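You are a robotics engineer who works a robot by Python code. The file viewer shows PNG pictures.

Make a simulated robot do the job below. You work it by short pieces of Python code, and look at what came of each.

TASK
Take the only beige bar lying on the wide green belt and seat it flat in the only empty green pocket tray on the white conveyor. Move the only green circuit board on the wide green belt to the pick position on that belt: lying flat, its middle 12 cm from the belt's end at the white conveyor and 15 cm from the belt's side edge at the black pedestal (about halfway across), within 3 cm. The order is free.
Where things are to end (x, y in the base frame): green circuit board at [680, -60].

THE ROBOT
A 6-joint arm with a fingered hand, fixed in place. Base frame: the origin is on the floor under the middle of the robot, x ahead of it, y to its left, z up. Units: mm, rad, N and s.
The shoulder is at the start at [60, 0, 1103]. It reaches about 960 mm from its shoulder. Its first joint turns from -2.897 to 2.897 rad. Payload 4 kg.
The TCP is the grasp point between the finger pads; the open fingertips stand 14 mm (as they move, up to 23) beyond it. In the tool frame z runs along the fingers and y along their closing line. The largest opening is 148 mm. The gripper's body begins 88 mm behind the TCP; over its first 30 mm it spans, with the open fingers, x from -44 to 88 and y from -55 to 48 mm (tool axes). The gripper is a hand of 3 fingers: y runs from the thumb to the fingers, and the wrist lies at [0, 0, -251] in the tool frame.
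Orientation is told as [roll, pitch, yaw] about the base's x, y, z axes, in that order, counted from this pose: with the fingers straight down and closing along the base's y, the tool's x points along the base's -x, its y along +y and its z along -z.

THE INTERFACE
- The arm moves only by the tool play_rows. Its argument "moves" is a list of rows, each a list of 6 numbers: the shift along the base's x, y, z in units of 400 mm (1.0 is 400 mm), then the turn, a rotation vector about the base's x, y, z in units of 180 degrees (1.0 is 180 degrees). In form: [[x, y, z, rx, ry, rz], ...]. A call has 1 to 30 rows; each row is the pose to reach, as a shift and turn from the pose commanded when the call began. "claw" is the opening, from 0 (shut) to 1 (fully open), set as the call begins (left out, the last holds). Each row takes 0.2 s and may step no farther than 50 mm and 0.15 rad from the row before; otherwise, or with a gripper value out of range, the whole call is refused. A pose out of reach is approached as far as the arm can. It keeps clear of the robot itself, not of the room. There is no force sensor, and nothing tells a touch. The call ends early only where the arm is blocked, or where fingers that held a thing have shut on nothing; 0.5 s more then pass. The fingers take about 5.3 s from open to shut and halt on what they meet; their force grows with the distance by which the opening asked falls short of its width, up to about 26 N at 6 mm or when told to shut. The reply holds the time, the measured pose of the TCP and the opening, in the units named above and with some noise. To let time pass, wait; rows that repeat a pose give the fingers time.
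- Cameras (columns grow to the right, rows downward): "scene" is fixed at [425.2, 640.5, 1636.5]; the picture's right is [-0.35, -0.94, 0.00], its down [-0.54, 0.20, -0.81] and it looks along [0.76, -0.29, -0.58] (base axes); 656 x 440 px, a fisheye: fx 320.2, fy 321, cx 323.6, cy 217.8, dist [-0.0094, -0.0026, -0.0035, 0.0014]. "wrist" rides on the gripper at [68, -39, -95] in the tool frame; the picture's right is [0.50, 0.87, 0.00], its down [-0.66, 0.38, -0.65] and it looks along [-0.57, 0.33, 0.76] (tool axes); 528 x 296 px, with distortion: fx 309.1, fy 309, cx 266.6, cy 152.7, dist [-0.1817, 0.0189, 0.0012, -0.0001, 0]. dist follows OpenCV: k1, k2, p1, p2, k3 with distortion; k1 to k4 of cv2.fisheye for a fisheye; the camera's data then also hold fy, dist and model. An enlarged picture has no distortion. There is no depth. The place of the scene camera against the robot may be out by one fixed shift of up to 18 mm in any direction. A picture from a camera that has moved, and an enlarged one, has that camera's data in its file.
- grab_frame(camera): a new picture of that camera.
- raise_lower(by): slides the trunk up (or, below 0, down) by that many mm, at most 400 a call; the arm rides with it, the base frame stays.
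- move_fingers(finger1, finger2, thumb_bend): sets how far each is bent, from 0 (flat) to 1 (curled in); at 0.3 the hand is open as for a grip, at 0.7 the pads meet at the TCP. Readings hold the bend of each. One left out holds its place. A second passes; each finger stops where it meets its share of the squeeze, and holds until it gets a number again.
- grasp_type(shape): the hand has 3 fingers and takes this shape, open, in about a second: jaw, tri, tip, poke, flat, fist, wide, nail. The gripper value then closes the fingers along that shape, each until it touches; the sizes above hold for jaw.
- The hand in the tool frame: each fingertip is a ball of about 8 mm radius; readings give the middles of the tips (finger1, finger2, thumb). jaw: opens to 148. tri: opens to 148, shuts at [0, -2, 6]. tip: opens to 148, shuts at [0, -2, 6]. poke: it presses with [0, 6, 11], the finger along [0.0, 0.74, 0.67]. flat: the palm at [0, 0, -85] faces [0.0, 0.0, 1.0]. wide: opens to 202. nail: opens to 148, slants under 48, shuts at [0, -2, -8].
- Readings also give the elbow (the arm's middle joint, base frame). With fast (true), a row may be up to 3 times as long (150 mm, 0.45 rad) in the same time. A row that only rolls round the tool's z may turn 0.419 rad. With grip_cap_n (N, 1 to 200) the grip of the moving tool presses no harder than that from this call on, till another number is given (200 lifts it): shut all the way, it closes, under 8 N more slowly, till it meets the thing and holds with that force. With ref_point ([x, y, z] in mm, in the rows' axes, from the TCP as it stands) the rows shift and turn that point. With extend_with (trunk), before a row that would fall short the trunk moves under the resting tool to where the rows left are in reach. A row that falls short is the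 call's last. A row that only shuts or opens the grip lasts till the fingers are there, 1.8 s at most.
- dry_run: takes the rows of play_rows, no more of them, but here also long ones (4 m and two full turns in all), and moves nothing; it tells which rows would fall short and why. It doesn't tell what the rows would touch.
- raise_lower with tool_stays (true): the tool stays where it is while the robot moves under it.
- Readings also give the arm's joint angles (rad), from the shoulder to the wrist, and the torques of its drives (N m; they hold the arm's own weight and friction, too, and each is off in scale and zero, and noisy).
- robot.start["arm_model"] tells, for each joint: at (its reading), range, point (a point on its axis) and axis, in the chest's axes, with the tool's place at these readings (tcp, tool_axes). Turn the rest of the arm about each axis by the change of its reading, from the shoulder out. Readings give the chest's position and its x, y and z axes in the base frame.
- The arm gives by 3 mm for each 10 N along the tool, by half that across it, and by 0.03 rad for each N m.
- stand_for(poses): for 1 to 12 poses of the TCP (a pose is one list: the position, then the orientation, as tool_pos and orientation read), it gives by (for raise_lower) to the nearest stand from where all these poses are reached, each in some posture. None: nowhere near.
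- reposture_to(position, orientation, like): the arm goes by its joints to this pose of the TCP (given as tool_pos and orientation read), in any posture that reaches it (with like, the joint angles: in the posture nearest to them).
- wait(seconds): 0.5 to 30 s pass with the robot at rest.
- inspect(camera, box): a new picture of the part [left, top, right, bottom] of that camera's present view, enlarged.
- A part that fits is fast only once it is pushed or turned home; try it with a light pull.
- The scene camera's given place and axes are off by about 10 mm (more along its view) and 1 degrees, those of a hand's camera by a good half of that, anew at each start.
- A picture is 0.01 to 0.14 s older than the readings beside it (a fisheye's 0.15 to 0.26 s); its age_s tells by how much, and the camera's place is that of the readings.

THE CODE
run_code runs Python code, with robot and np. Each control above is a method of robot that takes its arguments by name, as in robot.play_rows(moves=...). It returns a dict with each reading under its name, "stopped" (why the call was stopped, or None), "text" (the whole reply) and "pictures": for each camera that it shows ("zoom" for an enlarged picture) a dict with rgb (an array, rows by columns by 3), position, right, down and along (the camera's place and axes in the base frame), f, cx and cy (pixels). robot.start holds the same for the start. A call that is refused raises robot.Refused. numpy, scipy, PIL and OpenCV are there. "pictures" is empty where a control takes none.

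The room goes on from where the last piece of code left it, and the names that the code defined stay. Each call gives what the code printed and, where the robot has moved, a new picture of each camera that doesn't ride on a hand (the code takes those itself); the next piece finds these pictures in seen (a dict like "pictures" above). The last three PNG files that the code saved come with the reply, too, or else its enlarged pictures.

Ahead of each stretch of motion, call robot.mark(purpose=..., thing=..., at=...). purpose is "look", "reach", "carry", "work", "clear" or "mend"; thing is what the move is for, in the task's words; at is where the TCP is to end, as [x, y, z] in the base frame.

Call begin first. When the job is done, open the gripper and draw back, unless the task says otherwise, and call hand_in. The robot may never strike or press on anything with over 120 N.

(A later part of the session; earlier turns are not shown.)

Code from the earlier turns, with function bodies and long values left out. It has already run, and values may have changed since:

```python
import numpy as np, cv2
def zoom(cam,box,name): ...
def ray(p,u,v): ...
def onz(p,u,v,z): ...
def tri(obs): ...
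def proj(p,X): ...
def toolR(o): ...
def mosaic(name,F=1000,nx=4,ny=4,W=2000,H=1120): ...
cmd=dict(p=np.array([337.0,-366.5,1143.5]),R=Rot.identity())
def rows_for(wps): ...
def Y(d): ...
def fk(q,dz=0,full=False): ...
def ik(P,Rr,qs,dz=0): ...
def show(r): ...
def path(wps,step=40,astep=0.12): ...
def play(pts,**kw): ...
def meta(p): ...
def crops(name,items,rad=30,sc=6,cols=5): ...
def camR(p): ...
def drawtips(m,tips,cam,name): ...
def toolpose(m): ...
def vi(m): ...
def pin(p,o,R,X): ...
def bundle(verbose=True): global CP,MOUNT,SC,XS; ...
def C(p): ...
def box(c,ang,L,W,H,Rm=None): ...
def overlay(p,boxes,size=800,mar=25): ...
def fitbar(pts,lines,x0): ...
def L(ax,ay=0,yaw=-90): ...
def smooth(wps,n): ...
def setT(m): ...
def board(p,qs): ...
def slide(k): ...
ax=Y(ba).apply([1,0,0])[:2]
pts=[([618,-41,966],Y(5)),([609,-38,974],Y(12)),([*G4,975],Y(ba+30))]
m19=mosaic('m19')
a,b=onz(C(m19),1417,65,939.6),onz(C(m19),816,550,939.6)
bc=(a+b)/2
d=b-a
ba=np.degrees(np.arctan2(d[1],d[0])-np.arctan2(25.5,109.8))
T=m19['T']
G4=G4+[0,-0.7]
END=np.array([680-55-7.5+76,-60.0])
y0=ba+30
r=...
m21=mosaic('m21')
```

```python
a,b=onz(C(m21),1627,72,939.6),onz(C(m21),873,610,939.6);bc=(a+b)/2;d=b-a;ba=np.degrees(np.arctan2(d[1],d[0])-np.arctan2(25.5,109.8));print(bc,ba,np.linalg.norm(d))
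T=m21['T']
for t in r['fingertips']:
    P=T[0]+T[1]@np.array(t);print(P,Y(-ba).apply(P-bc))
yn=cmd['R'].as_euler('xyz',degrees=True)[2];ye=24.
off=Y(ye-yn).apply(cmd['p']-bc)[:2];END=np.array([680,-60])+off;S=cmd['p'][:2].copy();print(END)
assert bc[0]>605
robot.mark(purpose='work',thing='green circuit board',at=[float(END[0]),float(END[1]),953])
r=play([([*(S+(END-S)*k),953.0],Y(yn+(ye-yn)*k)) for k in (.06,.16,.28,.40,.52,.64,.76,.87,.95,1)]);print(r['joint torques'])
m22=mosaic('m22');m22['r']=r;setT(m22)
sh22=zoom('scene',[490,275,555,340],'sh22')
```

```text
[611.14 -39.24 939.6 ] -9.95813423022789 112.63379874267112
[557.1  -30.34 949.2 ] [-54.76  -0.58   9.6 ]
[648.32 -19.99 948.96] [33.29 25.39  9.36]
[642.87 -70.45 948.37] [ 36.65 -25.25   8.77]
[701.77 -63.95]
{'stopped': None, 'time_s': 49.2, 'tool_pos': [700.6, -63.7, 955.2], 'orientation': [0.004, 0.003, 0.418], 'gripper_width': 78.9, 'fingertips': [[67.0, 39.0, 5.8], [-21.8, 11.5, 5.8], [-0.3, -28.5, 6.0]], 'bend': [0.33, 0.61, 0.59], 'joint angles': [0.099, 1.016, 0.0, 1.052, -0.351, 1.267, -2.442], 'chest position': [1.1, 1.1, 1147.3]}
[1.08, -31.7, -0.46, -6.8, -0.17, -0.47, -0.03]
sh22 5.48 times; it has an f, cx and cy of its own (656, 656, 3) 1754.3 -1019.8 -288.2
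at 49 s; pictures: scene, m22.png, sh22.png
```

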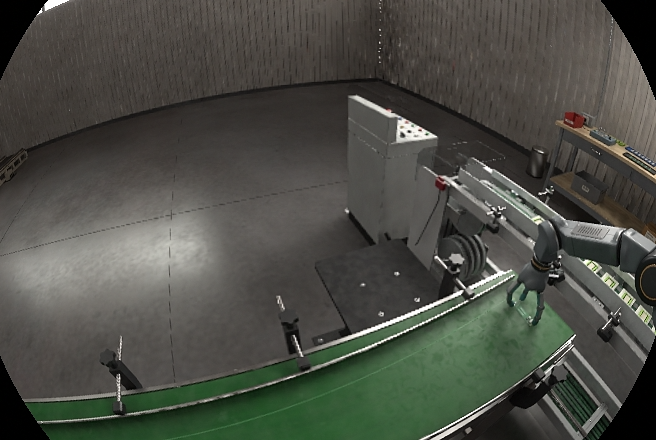

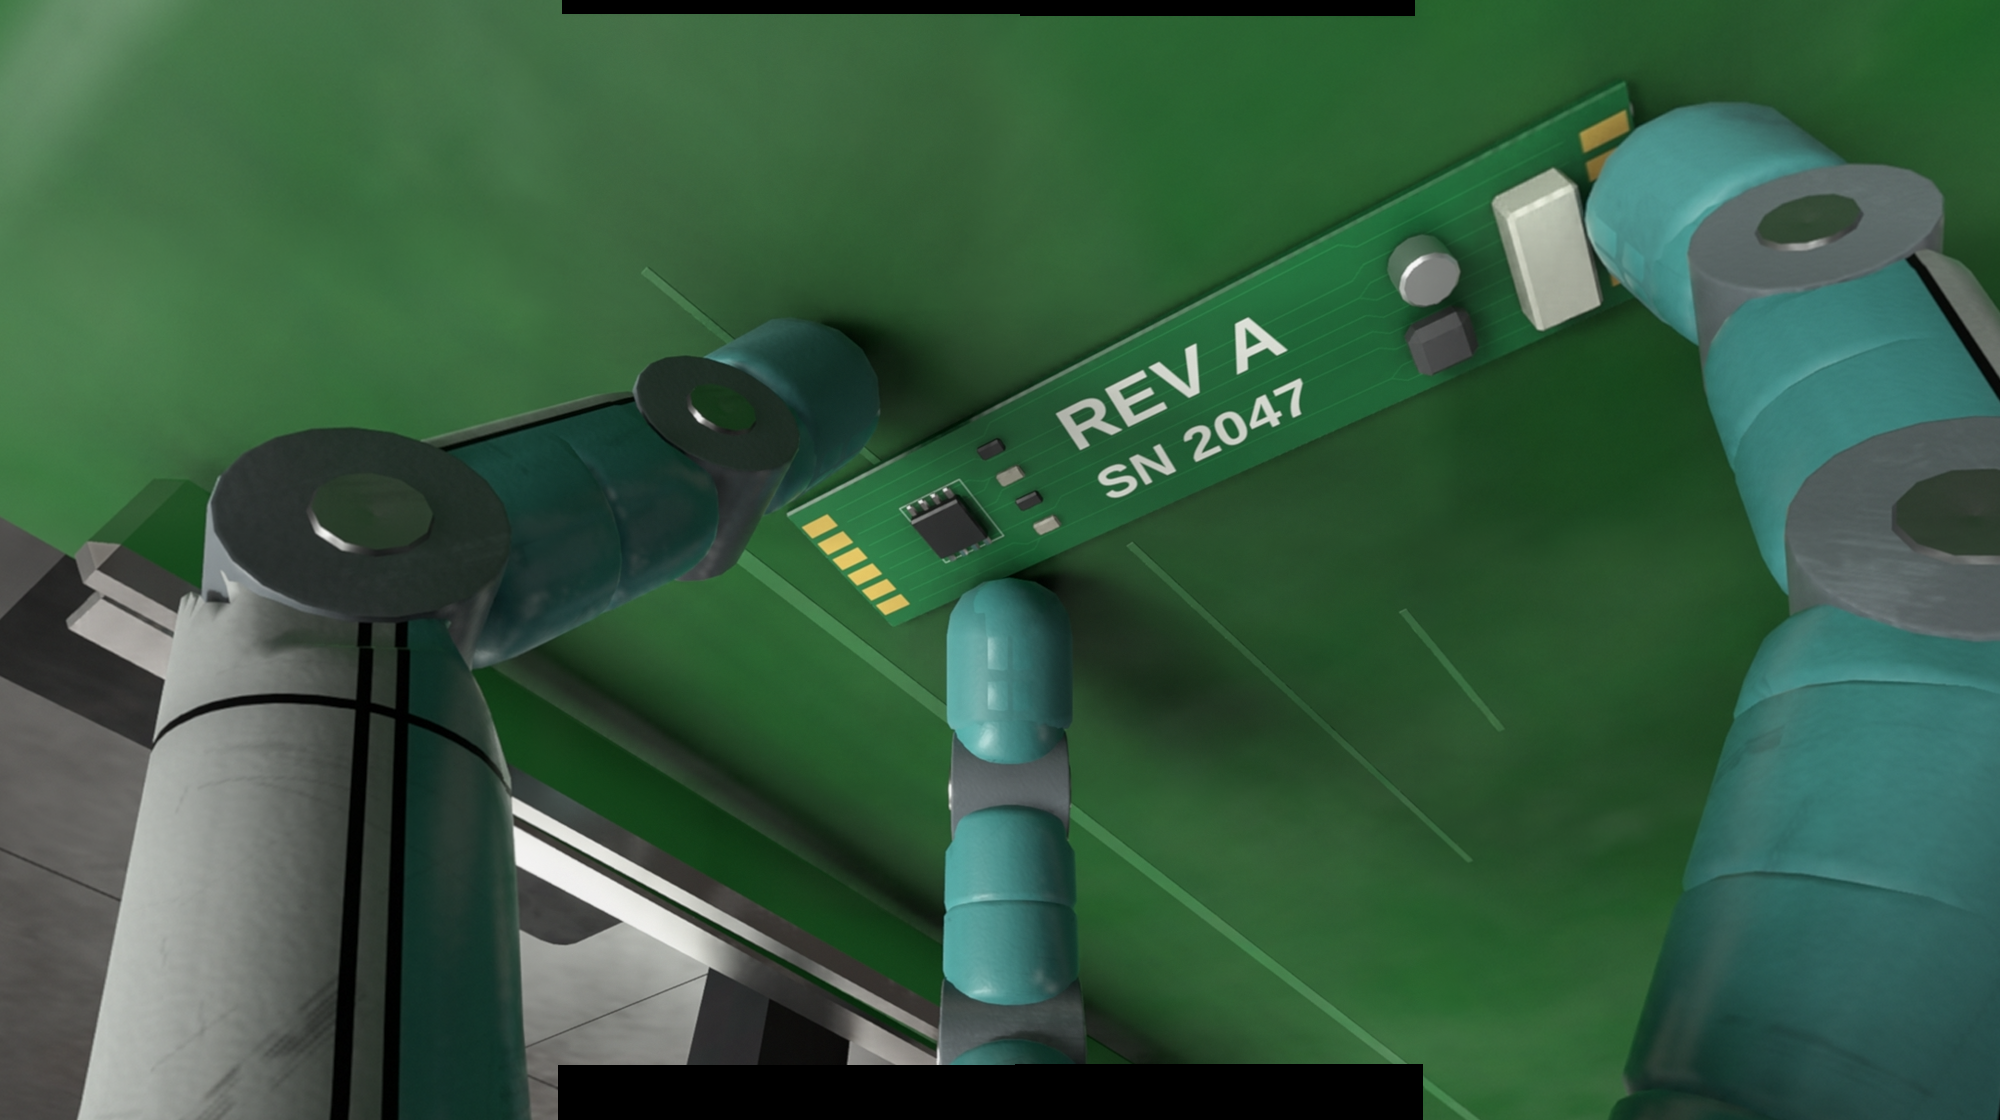

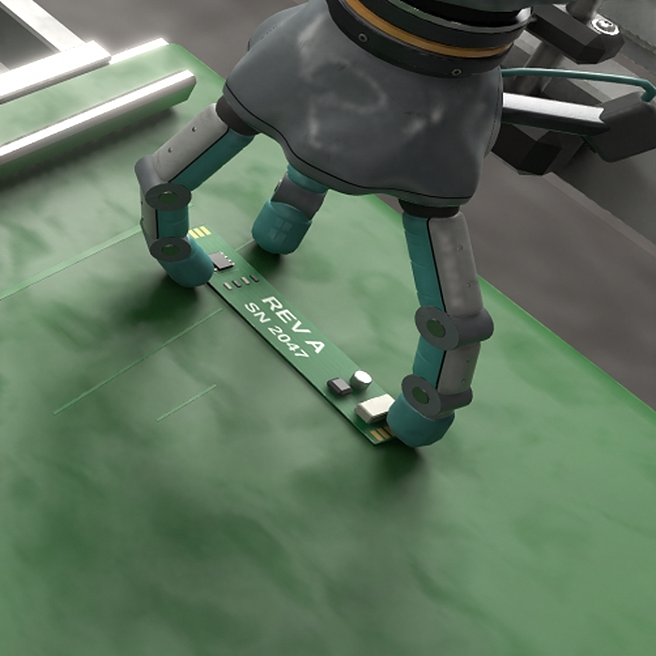

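```python
bc,ba=board(m22,[(788,516),(893,628),(1626,84),(1668,283)])
a,b=onz(C(m22),1626,84,939.6),onz(C(m22),893,628,939.6);print((a+b)/2)
assert np.linalg.norm(((a+b)/2)[:2]-[680,-60])<6
robot.mark(purpose='clear',thing='green circuit board',at=[620,-110,1120])
p=cmd['p'].copy();Rq=cmd['R']
r=play([(p+[-1.5,0,5],Rq),(p+[-3,0,14],Rq),(p+[-4,0,28],Rq)])
r=play(smooth([([680,-72,1050],Y(22)),([620,-110,1120],Y(15))],9),claw=1.0)
m23=mosaic('m23');m23['r']=r;setT(m23)
sf=zoom('scene',[490,275,555,340],'sf')
st=zoom('scene',[575,250,645,320],'st')
```

```text
board [679.45 -56.55 939.6 ] -4.883807254270221 110.95850909786853 25.94531015551043 26.05829185867432
[679.65 -56.6  939.6 ]
{'stopped': None, 'time_s': 50.6, 'tool_pos': [697.8, -65.0, 982.1], 'orientation': [0.0, 0.006, 0.418], 'gripper_width': 79.0, 'fingertips': [[66.2, 38.3, 6.1], [-25.1, 13.5, 5.5], [-0.3, -28.5, 6.0]], 'bend': [0.33, 0.59, 0.59], 'joint angles': [0.101, 0.97, 0.0, 1.061, -0.37, 1.314, -2.456], 'chest position': [1.0, -0.1, 1146.6]}
{'stopped': None, 'time_s': 53.0, 'tool_pos': [619.7, -109.9, 1122.0], 'orientation': [0.003, 0.0, 0.261], 'gripper_width': 147.1, 'fingertips': [[71.6, 41.3, 6.5], [-71.5, 40.6, 5.4], [0.3, -82.5, 5.7]], 'bend': [0.3, 0.3, 0.3], 'joint angles': [0.195, 0.637, 0.0, 1.276, -0.419, 1.457, -2.45], 'chest position': [0.6, -0.2, 1146.6]}
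sf 5.48 times; it has an f, cx and cy of its own (656, 656, 3) 1754.3 -1019.8 -288.2
st 2.80 times; it has an f, cx and cy of its own (656, 656, 3) 898.0 -913.0 20.7
at 53 s; pictures: scene, m23.png, sf.png, st.png
```

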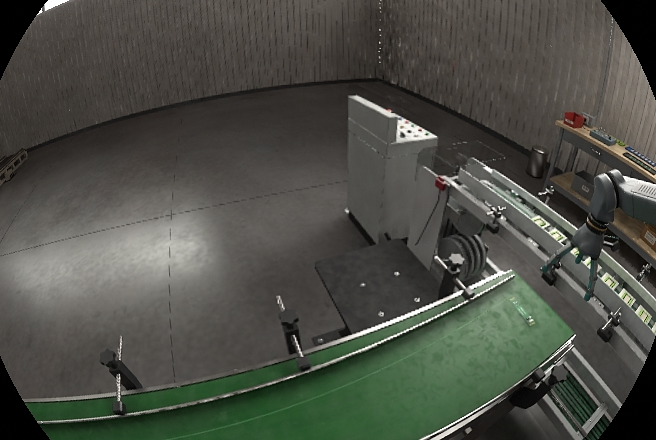

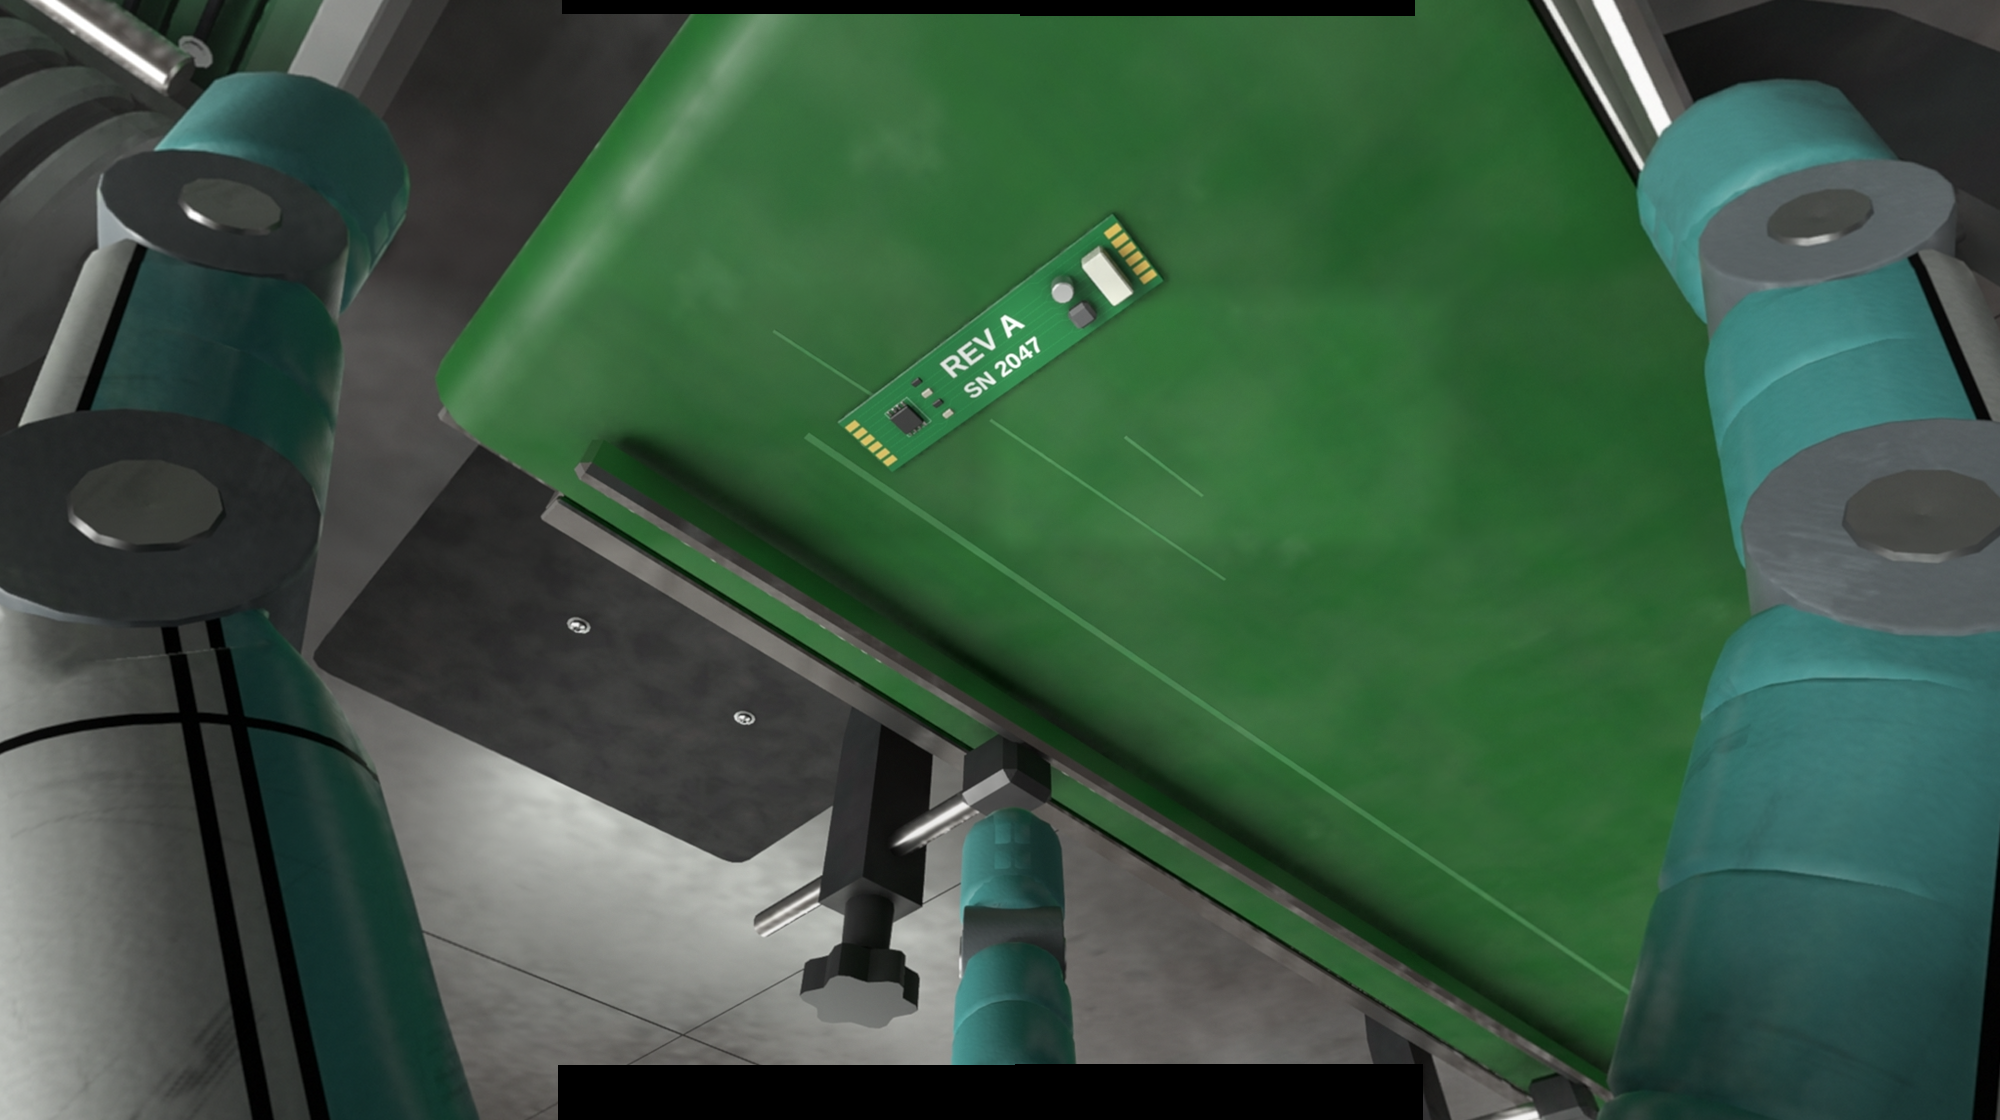

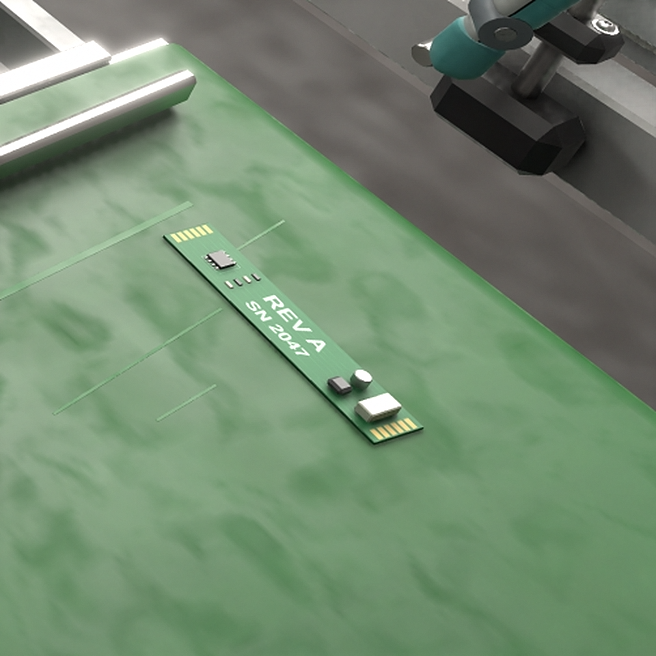

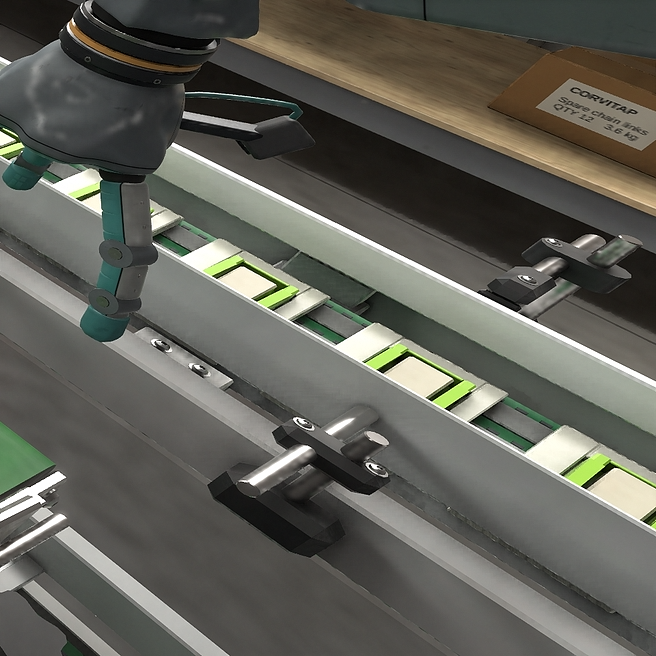

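```python
Q=np.array([tri([(C(m23),*a),(C(sf),*b)])[0] for a,b in [((839,424),(209,223)),((891,471),(163,235)),((1115,215),(423,428)),((1163,281),(374,443))]])
print(Q,Q.mean(0),np.linalg.norm(Q.mean(0)[:2]-[680,-60]))
```

```text
[[733.67 -75.28 940.43]
 [736.73 -50.39 939.56]
 [623.98 -64.69 939.86]
 [626.82 -39.55 939.69]] [680.3  -57.48 939.89] 2.541732188504108
at 53 s; pictures: none, as the robot has not moved
```

Request:
hand_in()

```text
Handed in.
```

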